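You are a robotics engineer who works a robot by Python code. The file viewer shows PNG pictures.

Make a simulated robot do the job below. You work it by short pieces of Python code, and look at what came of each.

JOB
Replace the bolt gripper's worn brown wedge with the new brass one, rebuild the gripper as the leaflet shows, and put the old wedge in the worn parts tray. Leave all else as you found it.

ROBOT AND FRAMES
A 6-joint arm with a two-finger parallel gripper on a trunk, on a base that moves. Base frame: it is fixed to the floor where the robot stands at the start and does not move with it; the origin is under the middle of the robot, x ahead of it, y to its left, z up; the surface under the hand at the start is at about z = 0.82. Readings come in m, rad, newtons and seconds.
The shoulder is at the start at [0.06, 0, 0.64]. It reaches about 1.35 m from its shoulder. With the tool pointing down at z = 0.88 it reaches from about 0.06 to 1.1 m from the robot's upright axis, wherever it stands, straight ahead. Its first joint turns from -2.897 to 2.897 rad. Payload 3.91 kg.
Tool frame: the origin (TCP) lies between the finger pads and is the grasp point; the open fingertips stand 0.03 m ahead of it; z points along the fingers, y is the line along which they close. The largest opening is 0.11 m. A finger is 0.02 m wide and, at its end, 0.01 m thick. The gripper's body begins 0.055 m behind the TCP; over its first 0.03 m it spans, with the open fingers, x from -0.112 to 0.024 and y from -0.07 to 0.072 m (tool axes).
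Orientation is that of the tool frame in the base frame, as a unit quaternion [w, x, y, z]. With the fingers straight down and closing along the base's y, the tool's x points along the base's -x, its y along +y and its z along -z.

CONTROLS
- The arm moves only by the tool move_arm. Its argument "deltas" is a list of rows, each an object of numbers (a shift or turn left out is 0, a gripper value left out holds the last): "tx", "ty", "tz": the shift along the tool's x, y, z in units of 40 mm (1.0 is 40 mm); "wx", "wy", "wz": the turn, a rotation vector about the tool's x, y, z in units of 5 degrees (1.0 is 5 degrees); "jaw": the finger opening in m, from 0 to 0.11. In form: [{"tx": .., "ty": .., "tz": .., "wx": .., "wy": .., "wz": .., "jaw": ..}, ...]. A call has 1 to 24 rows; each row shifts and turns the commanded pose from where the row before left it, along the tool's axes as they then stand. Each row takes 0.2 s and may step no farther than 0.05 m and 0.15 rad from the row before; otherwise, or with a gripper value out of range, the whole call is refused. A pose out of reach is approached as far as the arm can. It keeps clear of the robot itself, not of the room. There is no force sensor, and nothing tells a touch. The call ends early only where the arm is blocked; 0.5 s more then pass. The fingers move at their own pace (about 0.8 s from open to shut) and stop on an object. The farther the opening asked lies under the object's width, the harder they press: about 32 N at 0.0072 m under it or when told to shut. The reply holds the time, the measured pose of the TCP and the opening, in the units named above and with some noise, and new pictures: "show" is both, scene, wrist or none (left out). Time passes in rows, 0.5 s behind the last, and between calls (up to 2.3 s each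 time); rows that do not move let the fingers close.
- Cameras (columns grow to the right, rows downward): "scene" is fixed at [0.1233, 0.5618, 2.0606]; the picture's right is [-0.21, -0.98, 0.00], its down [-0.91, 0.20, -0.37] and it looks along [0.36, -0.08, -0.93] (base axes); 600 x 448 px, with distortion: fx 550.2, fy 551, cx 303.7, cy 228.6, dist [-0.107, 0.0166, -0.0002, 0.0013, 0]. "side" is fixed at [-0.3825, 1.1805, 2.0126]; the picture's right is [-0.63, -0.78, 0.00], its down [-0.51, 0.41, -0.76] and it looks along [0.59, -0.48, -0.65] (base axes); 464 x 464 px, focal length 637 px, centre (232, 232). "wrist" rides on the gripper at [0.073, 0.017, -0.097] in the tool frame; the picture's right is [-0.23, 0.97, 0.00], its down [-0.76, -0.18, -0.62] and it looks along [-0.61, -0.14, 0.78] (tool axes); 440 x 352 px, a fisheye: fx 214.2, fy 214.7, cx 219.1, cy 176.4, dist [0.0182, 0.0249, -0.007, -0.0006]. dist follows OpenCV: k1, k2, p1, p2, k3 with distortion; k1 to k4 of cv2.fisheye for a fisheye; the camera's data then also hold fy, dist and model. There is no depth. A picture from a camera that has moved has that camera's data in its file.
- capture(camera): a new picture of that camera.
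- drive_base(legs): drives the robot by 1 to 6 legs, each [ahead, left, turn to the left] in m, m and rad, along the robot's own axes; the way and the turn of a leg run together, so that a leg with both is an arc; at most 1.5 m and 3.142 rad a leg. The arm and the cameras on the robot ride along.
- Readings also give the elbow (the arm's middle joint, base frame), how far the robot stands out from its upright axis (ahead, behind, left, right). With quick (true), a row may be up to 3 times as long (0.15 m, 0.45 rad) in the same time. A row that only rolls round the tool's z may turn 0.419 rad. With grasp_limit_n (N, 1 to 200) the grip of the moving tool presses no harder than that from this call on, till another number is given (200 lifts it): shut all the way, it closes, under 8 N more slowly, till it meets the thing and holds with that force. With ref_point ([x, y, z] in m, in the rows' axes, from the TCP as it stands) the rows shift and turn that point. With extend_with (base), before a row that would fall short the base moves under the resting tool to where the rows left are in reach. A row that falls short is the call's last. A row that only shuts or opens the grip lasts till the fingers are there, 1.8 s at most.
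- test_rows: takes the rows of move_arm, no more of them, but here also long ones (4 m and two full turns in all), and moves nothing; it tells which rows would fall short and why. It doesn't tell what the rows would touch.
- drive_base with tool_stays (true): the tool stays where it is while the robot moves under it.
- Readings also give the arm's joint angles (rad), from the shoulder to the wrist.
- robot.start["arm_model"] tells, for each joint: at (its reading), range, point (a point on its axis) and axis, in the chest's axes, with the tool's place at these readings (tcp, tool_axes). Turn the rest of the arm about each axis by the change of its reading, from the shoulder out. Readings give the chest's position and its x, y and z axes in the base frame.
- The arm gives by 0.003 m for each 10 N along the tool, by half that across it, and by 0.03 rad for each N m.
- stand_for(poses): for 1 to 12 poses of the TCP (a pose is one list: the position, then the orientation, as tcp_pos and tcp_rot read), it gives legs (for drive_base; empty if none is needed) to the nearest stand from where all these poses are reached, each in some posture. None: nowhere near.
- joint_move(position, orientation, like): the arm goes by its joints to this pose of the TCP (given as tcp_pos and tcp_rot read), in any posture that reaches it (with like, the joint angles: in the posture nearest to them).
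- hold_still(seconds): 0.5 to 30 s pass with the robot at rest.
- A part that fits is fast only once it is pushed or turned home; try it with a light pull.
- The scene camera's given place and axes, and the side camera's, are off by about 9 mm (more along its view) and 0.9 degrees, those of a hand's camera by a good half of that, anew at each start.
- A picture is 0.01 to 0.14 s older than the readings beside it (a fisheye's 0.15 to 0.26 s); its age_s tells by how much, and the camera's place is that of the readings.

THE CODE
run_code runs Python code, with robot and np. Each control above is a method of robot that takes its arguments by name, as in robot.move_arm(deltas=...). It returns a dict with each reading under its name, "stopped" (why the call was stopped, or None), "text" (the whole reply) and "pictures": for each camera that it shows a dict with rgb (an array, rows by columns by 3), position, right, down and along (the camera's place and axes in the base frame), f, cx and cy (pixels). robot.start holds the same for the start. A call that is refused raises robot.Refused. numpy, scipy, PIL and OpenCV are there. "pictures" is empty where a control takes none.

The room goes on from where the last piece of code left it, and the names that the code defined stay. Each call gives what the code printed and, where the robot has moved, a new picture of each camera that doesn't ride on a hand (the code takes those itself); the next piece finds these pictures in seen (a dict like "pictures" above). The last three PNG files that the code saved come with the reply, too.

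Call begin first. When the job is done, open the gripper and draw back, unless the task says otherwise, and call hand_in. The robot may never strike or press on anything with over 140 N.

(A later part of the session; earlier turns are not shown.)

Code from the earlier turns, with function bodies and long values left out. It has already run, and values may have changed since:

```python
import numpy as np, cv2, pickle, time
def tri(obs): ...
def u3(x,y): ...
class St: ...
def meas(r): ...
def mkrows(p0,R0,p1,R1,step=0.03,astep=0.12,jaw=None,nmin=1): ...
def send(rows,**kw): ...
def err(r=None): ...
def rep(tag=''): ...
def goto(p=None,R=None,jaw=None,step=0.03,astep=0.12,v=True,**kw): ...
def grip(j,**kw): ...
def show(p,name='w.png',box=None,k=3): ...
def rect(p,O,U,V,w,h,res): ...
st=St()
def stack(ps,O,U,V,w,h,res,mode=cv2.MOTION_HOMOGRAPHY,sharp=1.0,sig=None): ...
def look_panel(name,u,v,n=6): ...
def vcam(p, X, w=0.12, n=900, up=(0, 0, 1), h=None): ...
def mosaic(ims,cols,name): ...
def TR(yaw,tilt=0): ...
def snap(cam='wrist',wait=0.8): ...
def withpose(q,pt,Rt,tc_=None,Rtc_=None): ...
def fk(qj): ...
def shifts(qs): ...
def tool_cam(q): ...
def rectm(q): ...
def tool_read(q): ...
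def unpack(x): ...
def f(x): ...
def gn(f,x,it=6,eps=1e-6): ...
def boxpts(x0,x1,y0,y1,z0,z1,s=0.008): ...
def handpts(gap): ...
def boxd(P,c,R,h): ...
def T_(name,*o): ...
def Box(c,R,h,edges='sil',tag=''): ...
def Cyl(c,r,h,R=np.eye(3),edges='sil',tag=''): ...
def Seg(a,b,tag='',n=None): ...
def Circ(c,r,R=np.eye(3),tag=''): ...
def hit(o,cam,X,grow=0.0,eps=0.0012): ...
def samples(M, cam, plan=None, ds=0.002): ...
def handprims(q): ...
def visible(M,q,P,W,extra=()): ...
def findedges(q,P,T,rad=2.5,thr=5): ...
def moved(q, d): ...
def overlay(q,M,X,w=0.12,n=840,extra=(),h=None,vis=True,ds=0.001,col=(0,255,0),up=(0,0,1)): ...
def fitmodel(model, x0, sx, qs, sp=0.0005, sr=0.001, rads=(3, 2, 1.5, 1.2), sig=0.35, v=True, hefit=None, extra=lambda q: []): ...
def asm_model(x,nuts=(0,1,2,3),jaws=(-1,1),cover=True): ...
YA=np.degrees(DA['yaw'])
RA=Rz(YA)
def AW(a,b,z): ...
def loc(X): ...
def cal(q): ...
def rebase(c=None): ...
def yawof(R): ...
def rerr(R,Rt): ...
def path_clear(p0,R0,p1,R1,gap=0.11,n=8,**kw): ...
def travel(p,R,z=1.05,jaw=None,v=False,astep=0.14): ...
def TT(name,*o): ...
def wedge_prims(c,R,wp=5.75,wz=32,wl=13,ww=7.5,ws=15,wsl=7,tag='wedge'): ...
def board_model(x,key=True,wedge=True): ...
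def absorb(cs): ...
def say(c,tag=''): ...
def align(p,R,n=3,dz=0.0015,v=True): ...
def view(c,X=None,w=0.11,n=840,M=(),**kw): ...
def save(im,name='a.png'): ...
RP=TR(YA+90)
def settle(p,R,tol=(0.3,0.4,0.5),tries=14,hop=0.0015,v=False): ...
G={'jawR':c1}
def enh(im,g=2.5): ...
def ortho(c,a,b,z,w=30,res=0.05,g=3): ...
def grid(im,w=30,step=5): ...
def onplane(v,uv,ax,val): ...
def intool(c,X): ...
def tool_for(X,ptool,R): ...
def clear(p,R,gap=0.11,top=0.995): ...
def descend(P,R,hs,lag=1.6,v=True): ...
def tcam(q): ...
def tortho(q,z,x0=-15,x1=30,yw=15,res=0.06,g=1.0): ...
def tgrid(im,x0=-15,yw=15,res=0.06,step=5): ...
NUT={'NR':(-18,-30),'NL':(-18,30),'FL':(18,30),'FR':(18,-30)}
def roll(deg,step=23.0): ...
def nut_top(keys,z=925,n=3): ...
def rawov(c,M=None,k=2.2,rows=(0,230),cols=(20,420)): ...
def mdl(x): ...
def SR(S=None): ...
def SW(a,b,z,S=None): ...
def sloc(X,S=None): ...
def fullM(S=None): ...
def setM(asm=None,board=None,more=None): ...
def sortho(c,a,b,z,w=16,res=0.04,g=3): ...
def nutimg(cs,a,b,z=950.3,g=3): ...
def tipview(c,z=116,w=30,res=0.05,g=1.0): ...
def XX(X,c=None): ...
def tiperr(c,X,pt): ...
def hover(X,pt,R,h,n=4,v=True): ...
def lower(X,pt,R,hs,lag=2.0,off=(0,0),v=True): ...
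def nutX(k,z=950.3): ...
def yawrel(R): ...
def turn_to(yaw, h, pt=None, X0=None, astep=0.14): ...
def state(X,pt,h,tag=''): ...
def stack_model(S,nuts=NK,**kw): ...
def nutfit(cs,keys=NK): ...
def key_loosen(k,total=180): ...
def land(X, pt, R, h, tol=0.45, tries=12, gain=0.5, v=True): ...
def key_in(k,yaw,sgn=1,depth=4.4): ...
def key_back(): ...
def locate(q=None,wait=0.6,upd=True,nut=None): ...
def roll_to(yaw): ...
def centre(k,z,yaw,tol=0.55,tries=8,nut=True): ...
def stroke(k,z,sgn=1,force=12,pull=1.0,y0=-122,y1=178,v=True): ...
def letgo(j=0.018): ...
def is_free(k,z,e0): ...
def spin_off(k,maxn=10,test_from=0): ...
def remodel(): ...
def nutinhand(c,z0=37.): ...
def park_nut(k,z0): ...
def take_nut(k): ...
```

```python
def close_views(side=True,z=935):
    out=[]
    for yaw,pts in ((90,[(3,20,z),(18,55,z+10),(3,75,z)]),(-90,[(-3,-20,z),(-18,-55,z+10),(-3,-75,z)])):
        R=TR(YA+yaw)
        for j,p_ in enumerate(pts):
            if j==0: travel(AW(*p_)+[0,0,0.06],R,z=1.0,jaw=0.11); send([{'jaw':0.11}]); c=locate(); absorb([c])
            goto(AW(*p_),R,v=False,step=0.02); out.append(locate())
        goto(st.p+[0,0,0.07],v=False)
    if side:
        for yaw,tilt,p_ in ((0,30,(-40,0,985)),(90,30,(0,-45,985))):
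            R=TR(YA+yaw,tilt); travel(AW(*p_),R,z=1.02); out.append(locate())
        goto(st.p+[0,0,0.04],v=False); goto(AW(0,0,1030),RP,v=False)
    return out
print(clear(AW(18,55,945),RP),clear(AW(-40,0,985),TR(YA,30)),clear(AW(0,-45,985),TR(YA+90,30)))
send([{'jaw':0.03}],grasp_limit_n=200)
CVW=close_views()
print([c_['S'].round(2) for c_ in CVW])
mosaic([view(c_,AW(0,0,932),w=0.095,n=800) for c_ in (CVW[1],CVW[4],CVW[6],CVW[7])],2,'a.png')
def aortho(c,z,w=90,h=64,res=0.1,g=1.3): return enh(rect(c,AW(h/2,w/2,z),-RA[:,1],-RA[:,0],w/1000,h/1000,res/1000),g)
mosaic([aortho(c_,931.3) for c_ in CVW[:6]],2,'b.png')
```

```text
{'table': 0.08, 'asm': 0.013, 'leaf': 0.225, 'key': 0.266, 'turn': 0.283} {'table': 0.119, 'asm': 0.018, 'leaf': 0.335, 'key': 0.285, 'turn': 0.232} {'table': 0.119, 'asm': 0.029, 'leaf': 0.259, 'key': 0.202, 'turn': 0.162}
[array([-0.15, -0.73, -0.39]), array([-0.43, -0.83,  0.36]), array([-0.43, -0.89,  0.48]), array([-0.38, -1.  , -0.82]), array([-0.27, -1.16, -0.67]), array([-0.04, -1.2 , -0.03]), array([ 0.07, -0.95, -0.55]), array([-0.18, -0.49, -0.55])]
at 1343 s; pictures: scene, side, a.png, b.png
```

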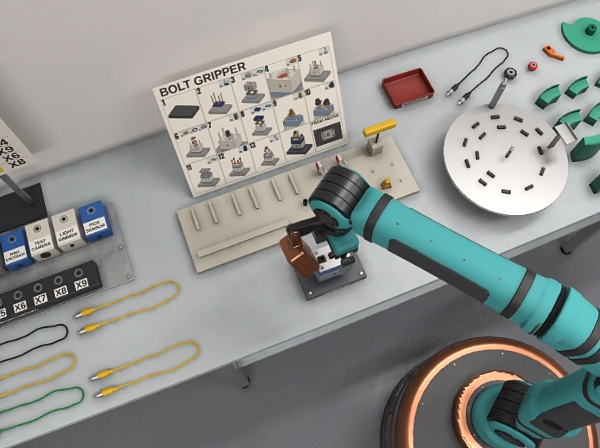

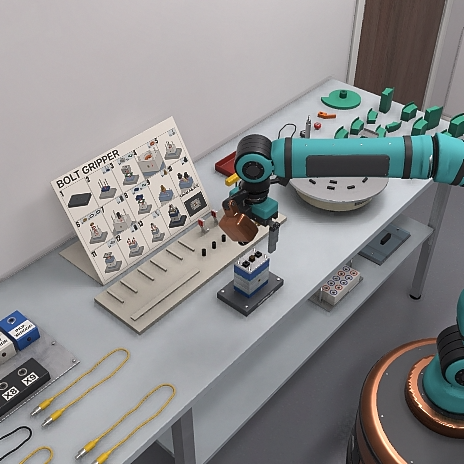

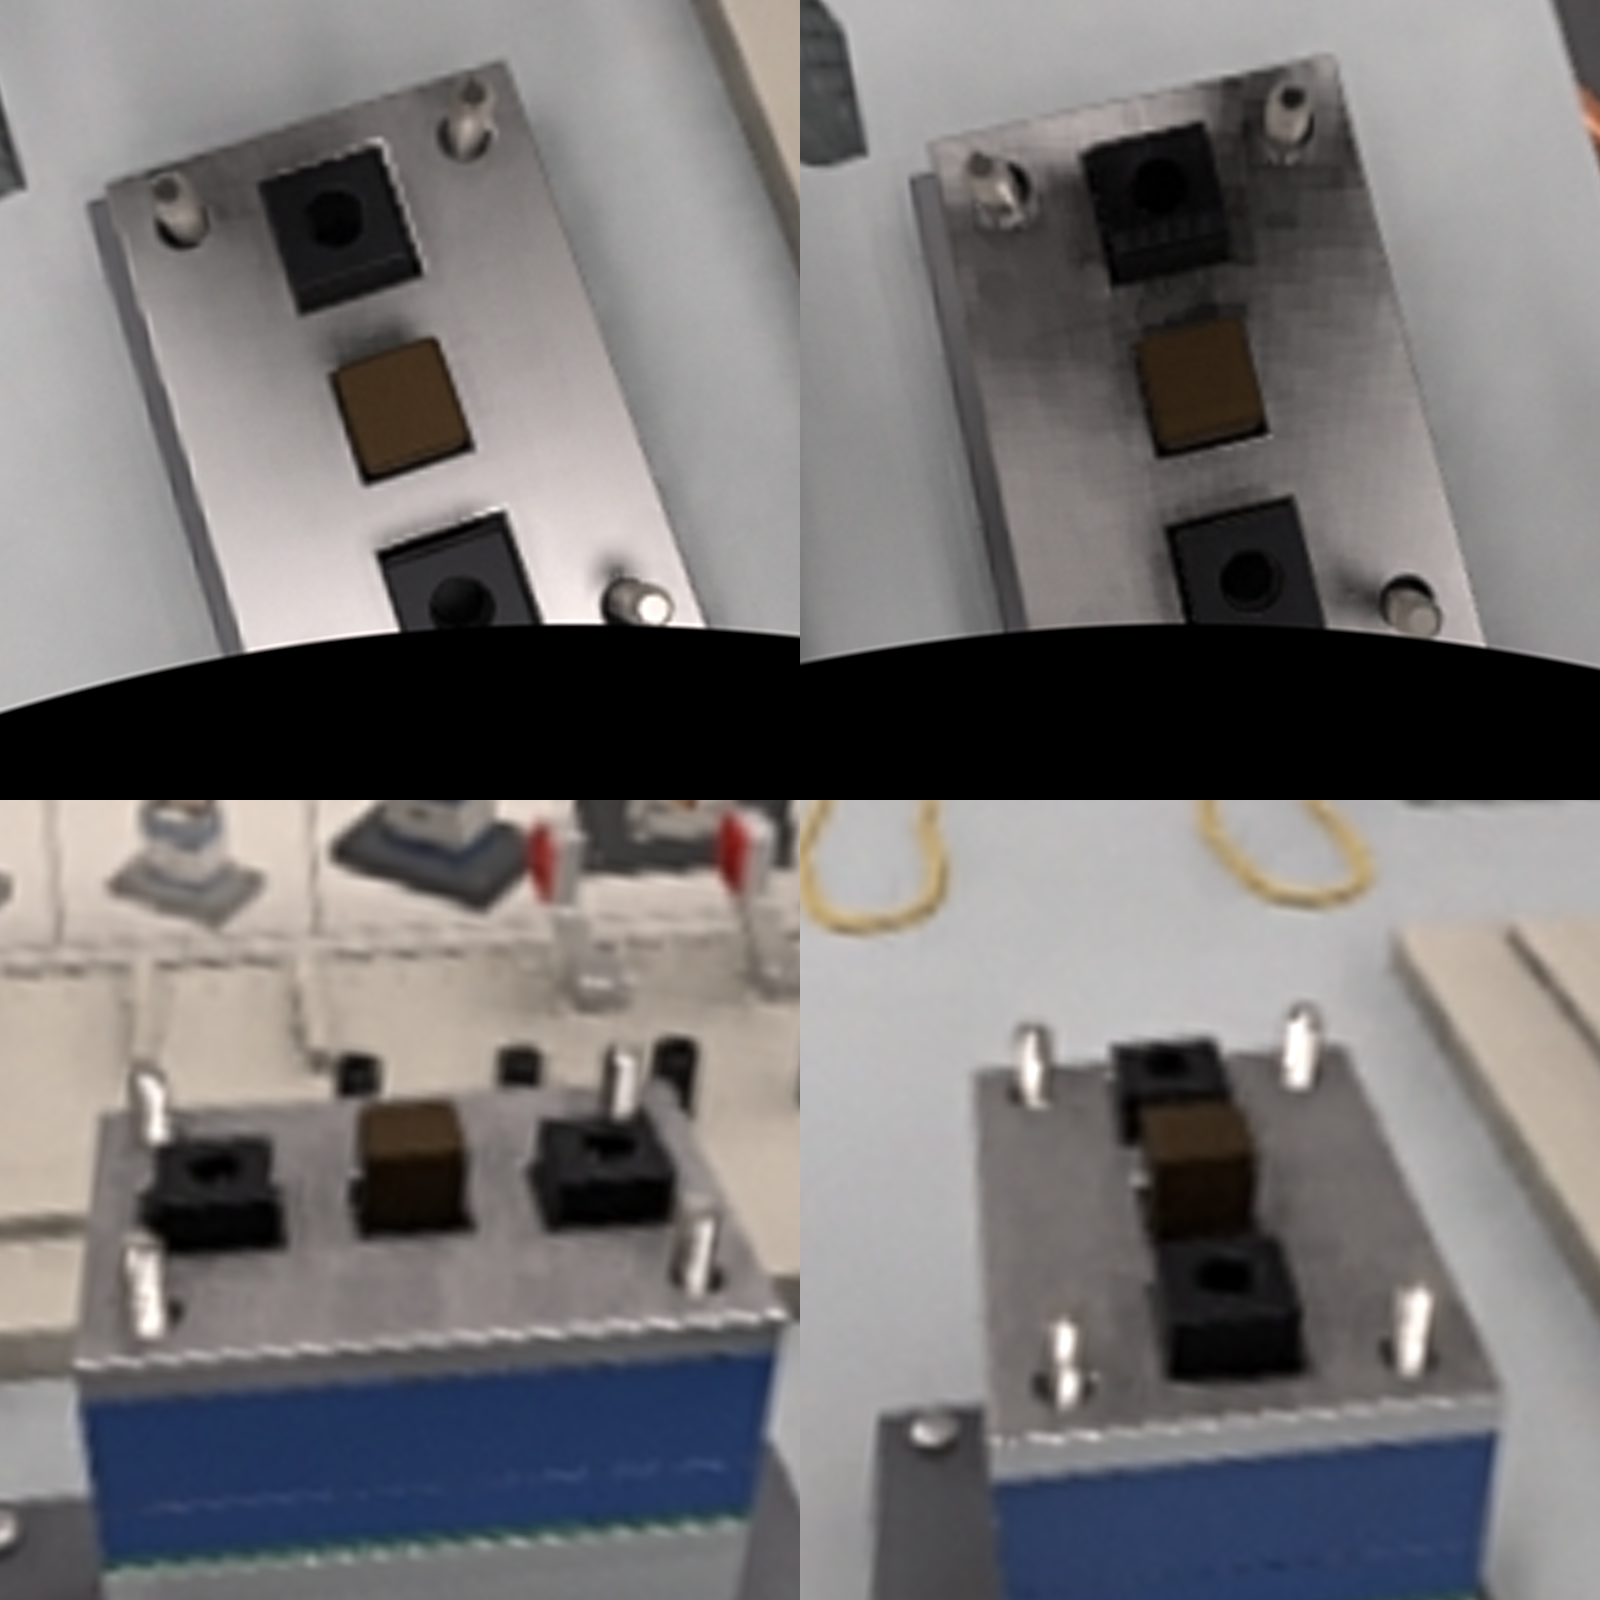

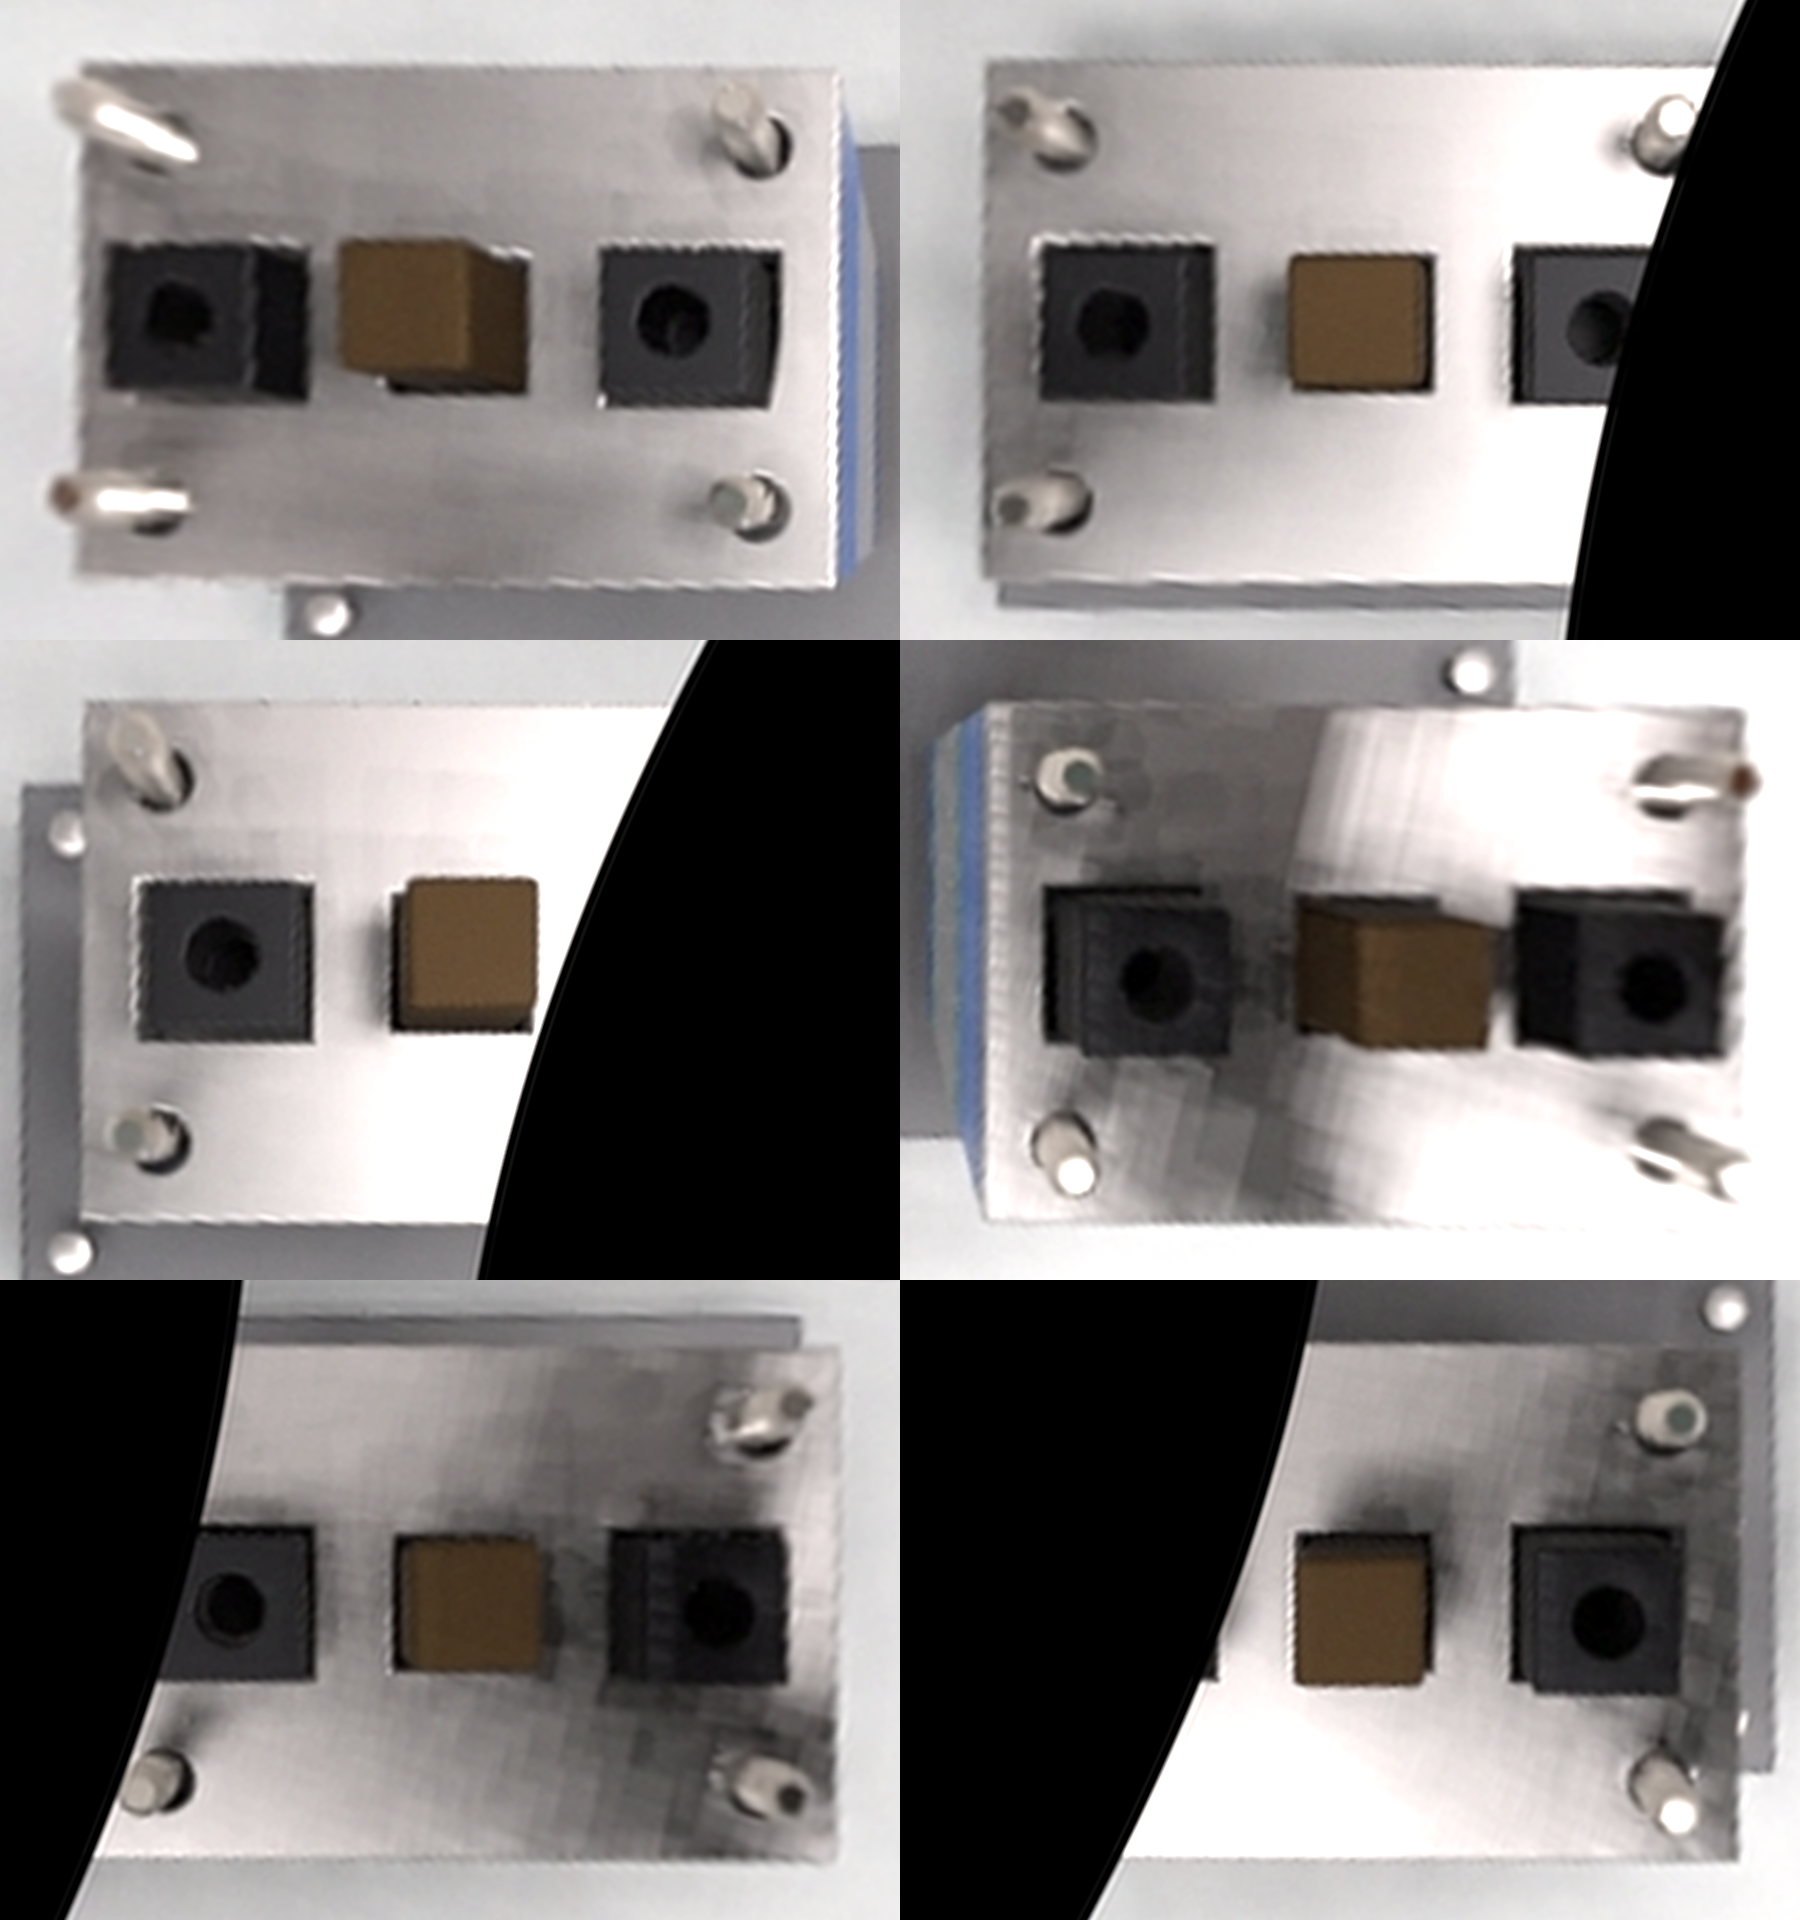

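```python
st.S=np.array([-0.25,-0.9,-0.55]); remodel()
goto(AW(0,-1,985),RP,jaw=0.022,v=False); send([{'jaw':0.022}])
FT=np.array([0,0,0.030]); X=lambda S:SW(0,0,931.3,S)
c=hover(X,FT,RP,4,2)
c,ok=lower(X,FT,RP,[2,0.5,-1,-2.2,-3.4,-4.6],lag=1.5)
goto(st.p+[0,0,0.02],v=False)
```

```text
hover mean [ 0.24 -1.17 -0.35] sd [0.28 0.01 0.04] rot [-0.06 -0.08  0.03] 883 [0.09 0.11 0.14] S [-0.86  0.01 -0.79]
h 2 tip [-0.35  0.42  1.98] lag -0.0 rot [-0.05 -0.07  0.03] gap 21.7 S [-0.9  -0.02 -0.65]
h 0.5 tip [0.25 0.07 1.4 ] lag 0.9 rot [-0.04 -0.05  0.05] gap 21.7 S [-0.88 -0.05 -0.55]
h -1 tip [-0.29 -0.39  0.92] lag 1.9 rot [-0.04  0.02  0.04] gap 21.5 S [-0.92  0.03 -0.63]
at 1353 s; pictures: scene, side
```

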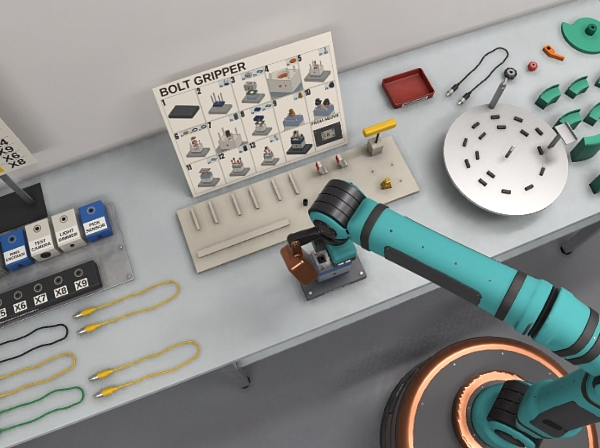

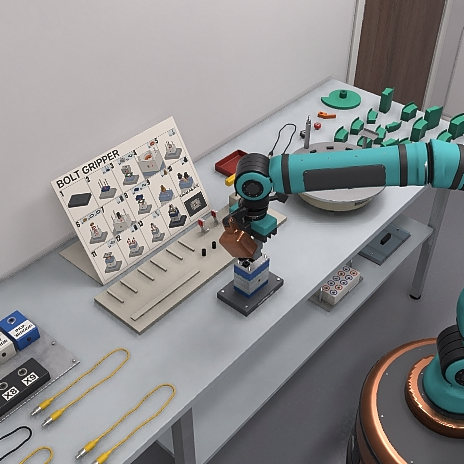

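```python
Rc=TR(YA+90-0.5); Pc=AW(-0.4,-0.8,957.9)
goto(Pc+[0,0,0.02],Rc,jaw=0.064,v=False); send([{'jaw':0.064}])
goto(Pc+[0,0,0.003],Rc,v=False,step=0.005)
c=settle(Pc,Rc,tol=(0.5,0.5,0.3))
grip(0.0); c=locate(); say(c,'closed'); G['cover']=c
ims=[view(c,w=0.11,n=600)]
goto(st.p+[0,0,0.0025],v=False,step=0.001); c=locate(upd=False); say(c); ims.append(view(c,w=0.11,n=600))
goto(st.p+[0,0,0.003],v=False,step=0.001); c=locate(upd=False); say(c); ims.append(view(c,w=0.11,n=600))
mosaic(ims,3,'a.png')
```

```text
settle(5) tcp [ -0.83  -0.99 957.88] cmd [ -0.4  -0.8 957.9] rot [ 0.22 -0.1  -0.06] yaw 89.44 gap 64.2 (814, 0.14)
grip cmd [0.4807 0.4111 0.9579] err mm [-1.57 -0.26 -1.1 ] deg [ 0.25 -0.06 -0.01] gap 0.0517 t 1363.3
closed tcp [ -0.33  -0.95 957.94] cmd [ -0.4  -0.8 957.9] rot [ 0.15 -0.   -0.06] yaw 89.44 gap 51.7 (794, 0.14)
 tcp [ -0.48  -0.62 959.06] cmd [ -0.4  -0.8 960.4] rot [ 0.08 -0.01 -0.04] yaw 89.46 gap 51.7 (800, 0.12)
 tcp [ -1.07  -0.88 962.38] cmd [ -0.4  -0.8 963.4] rot [ 0.12 -0.11  0.01] yaw 89.51 gap 51.7 (794, 0.13)
at 1367 s; pictures: scene, side, a.png
```

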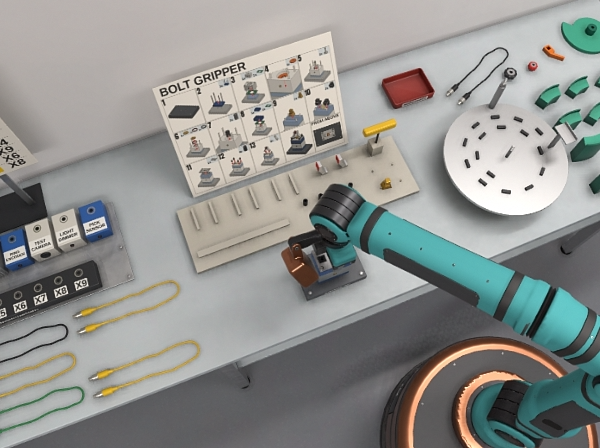

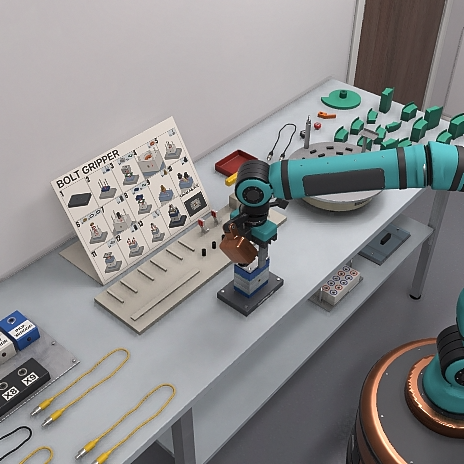

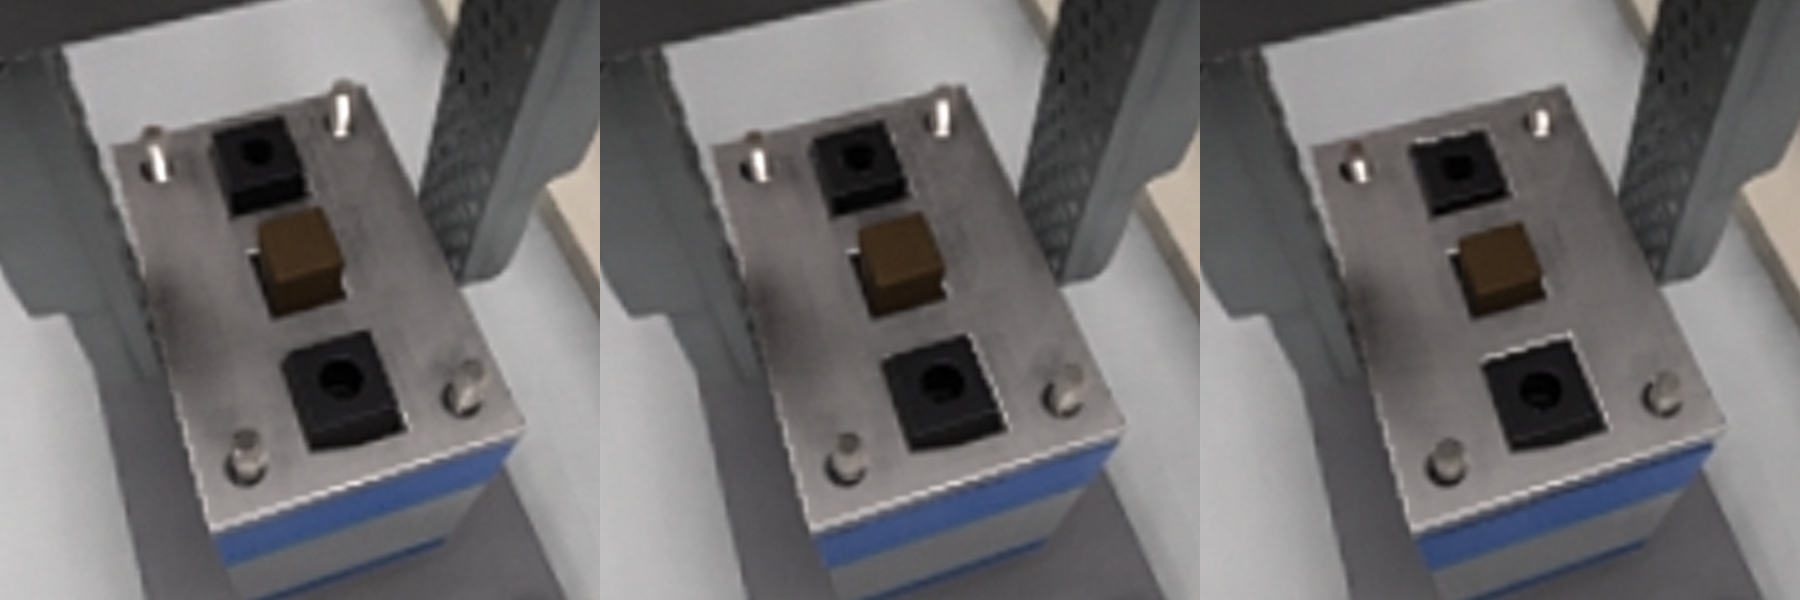

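```python
goto(st.p+[0,0,0.016],v=False,step=0.002)
st.asm['cover']=False; remodel()
covocc=lambda c:[Box(c['tp']+c['tR']@[0,0,0.0293],c['tR'],[0.039,0.027,0.003],None)]
st.extra=covocc
goto(st.p+[0,0,0.02],v=False,step=0.01); c=locate(); i0=view(c,w=0.13,n=600)
CT=np.array([0,0,0.0318]); X=AW(235,20,841.8)
travel(tool_for(X,CT,RP)+[0,0,0.015],RP,z=1.0)
c=hover(X,CT,RP,5,2); i1=view(c,w=0.13,n=600)
c,ok=lower(X,CT,RP,[2,0.5,-0.7,-1.7,-2.7],lag=1.0); G['cover_park']=c
assert not ok
grip(0.064); st.extra=lambda c:[]
st.loose={'cover':Box(AW(235,20,844.3),RA,[0.027,0.039,0.003],None)}; remodel()
goto(st.p+[0,0,0.03],v=False,step=0.01); c=locate(); mosaic([i0,i1,view(c,X,w=0.13,n=600)],3,'a.png')
```

```text
hover mean [-0.37  0.68  0.71] sd [0.16 0.47 0.45] rot [0.1  0.3  0.02] 220 [0.09 0.17 0.1 ] S [-0.43 -0.48 -1.36]
h 2 tip [ 0.16 -1.17  1.98] lag -0.0 rot [0.25 0.42 0.04] gap 51.7 S [-0.43 -0.48 -1.36]
h 0.5 tip [-1.12 -1.26  0.98] lag 0.5 rot [0.03 0.27 0.01] gap 51.7 S [-0.43 -0.48 -1.36]
h -0.7 tip [-1.29 -1.28  0.03] lag 0.7 rot [0.08 0.35 0.03] gap 51.7 S [-0.43 -0.48 -1.36]
h -1.7 tip [-0.61 -0.68  0.11] lag 1.8 rot [ 0.22  0.11 -0.04] gap 51.7 S [-0.43 -0.48 -1.36]
grip cmd [0.7095 0.4702 0.8719] err mm [-0.18 -0.87 -1.  ] deg [ 0.06  0.25 -0.1 ] gap 0.0638 t 1382.7
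at 1384 s; pictures: scene, side, a.png
```

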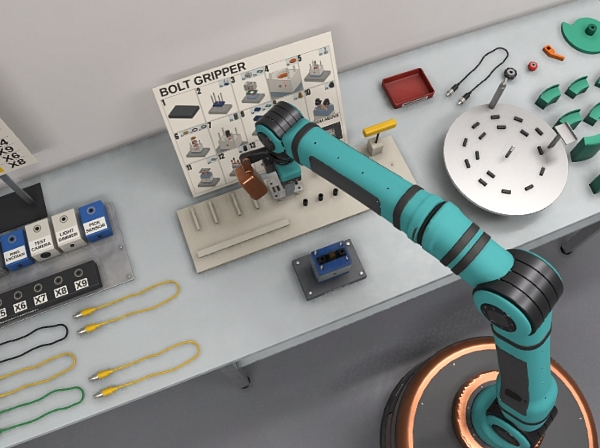

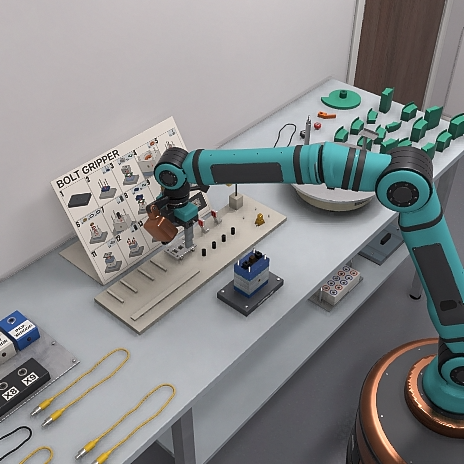

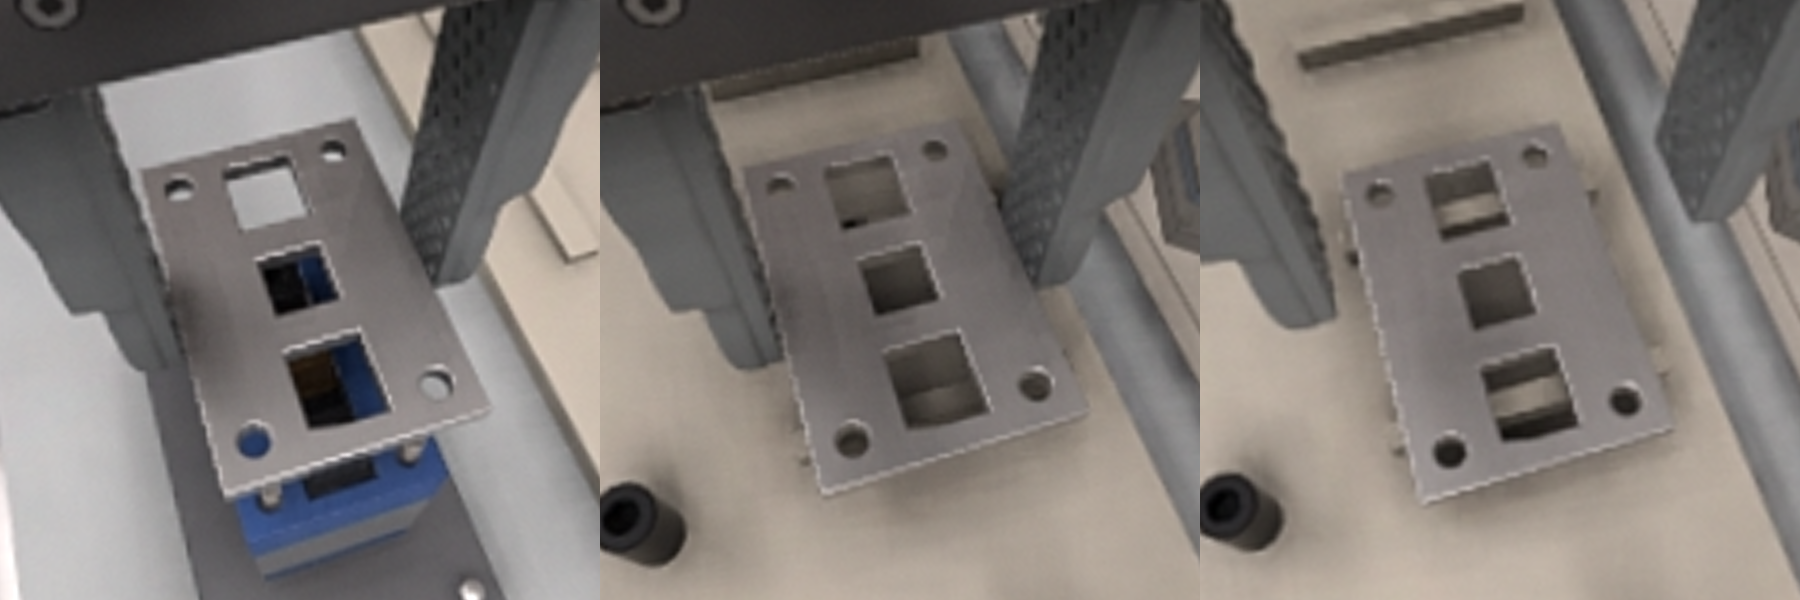

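```python
st.S=np.array([-0.5,-0.5,-0.8])
CV2=close_views()
print([c_['S'].round(2) for c_ in CV2])
mosaic([enh(view(c_,AW(0,0,928),w=0.095,n=800),1.6) for c_ in (CV2[0],CV2[3],CV2[6],CV2[7])],2,'a.png')
mosaic([aortho(c_,926.1,g=2.2) for c_ in CV2[:6]],2,'b.png')
```

```text
[array([-0.63, -0.81, -0.47]), array([-0.74, -0.3 , -0.11]), array([ 0.09, -0.42, -0.29]), array([-0.35, -0.83, -0.51]), array([-1.93, -0.59,  0.16]), array([-1.68, -1.22, -0.23]), array([-0.28, -0.9 , -0.52]), array([-0.34, -0.59, -0.39])]
at 1418 s; pictures: scene, side, a.png, b.png
```

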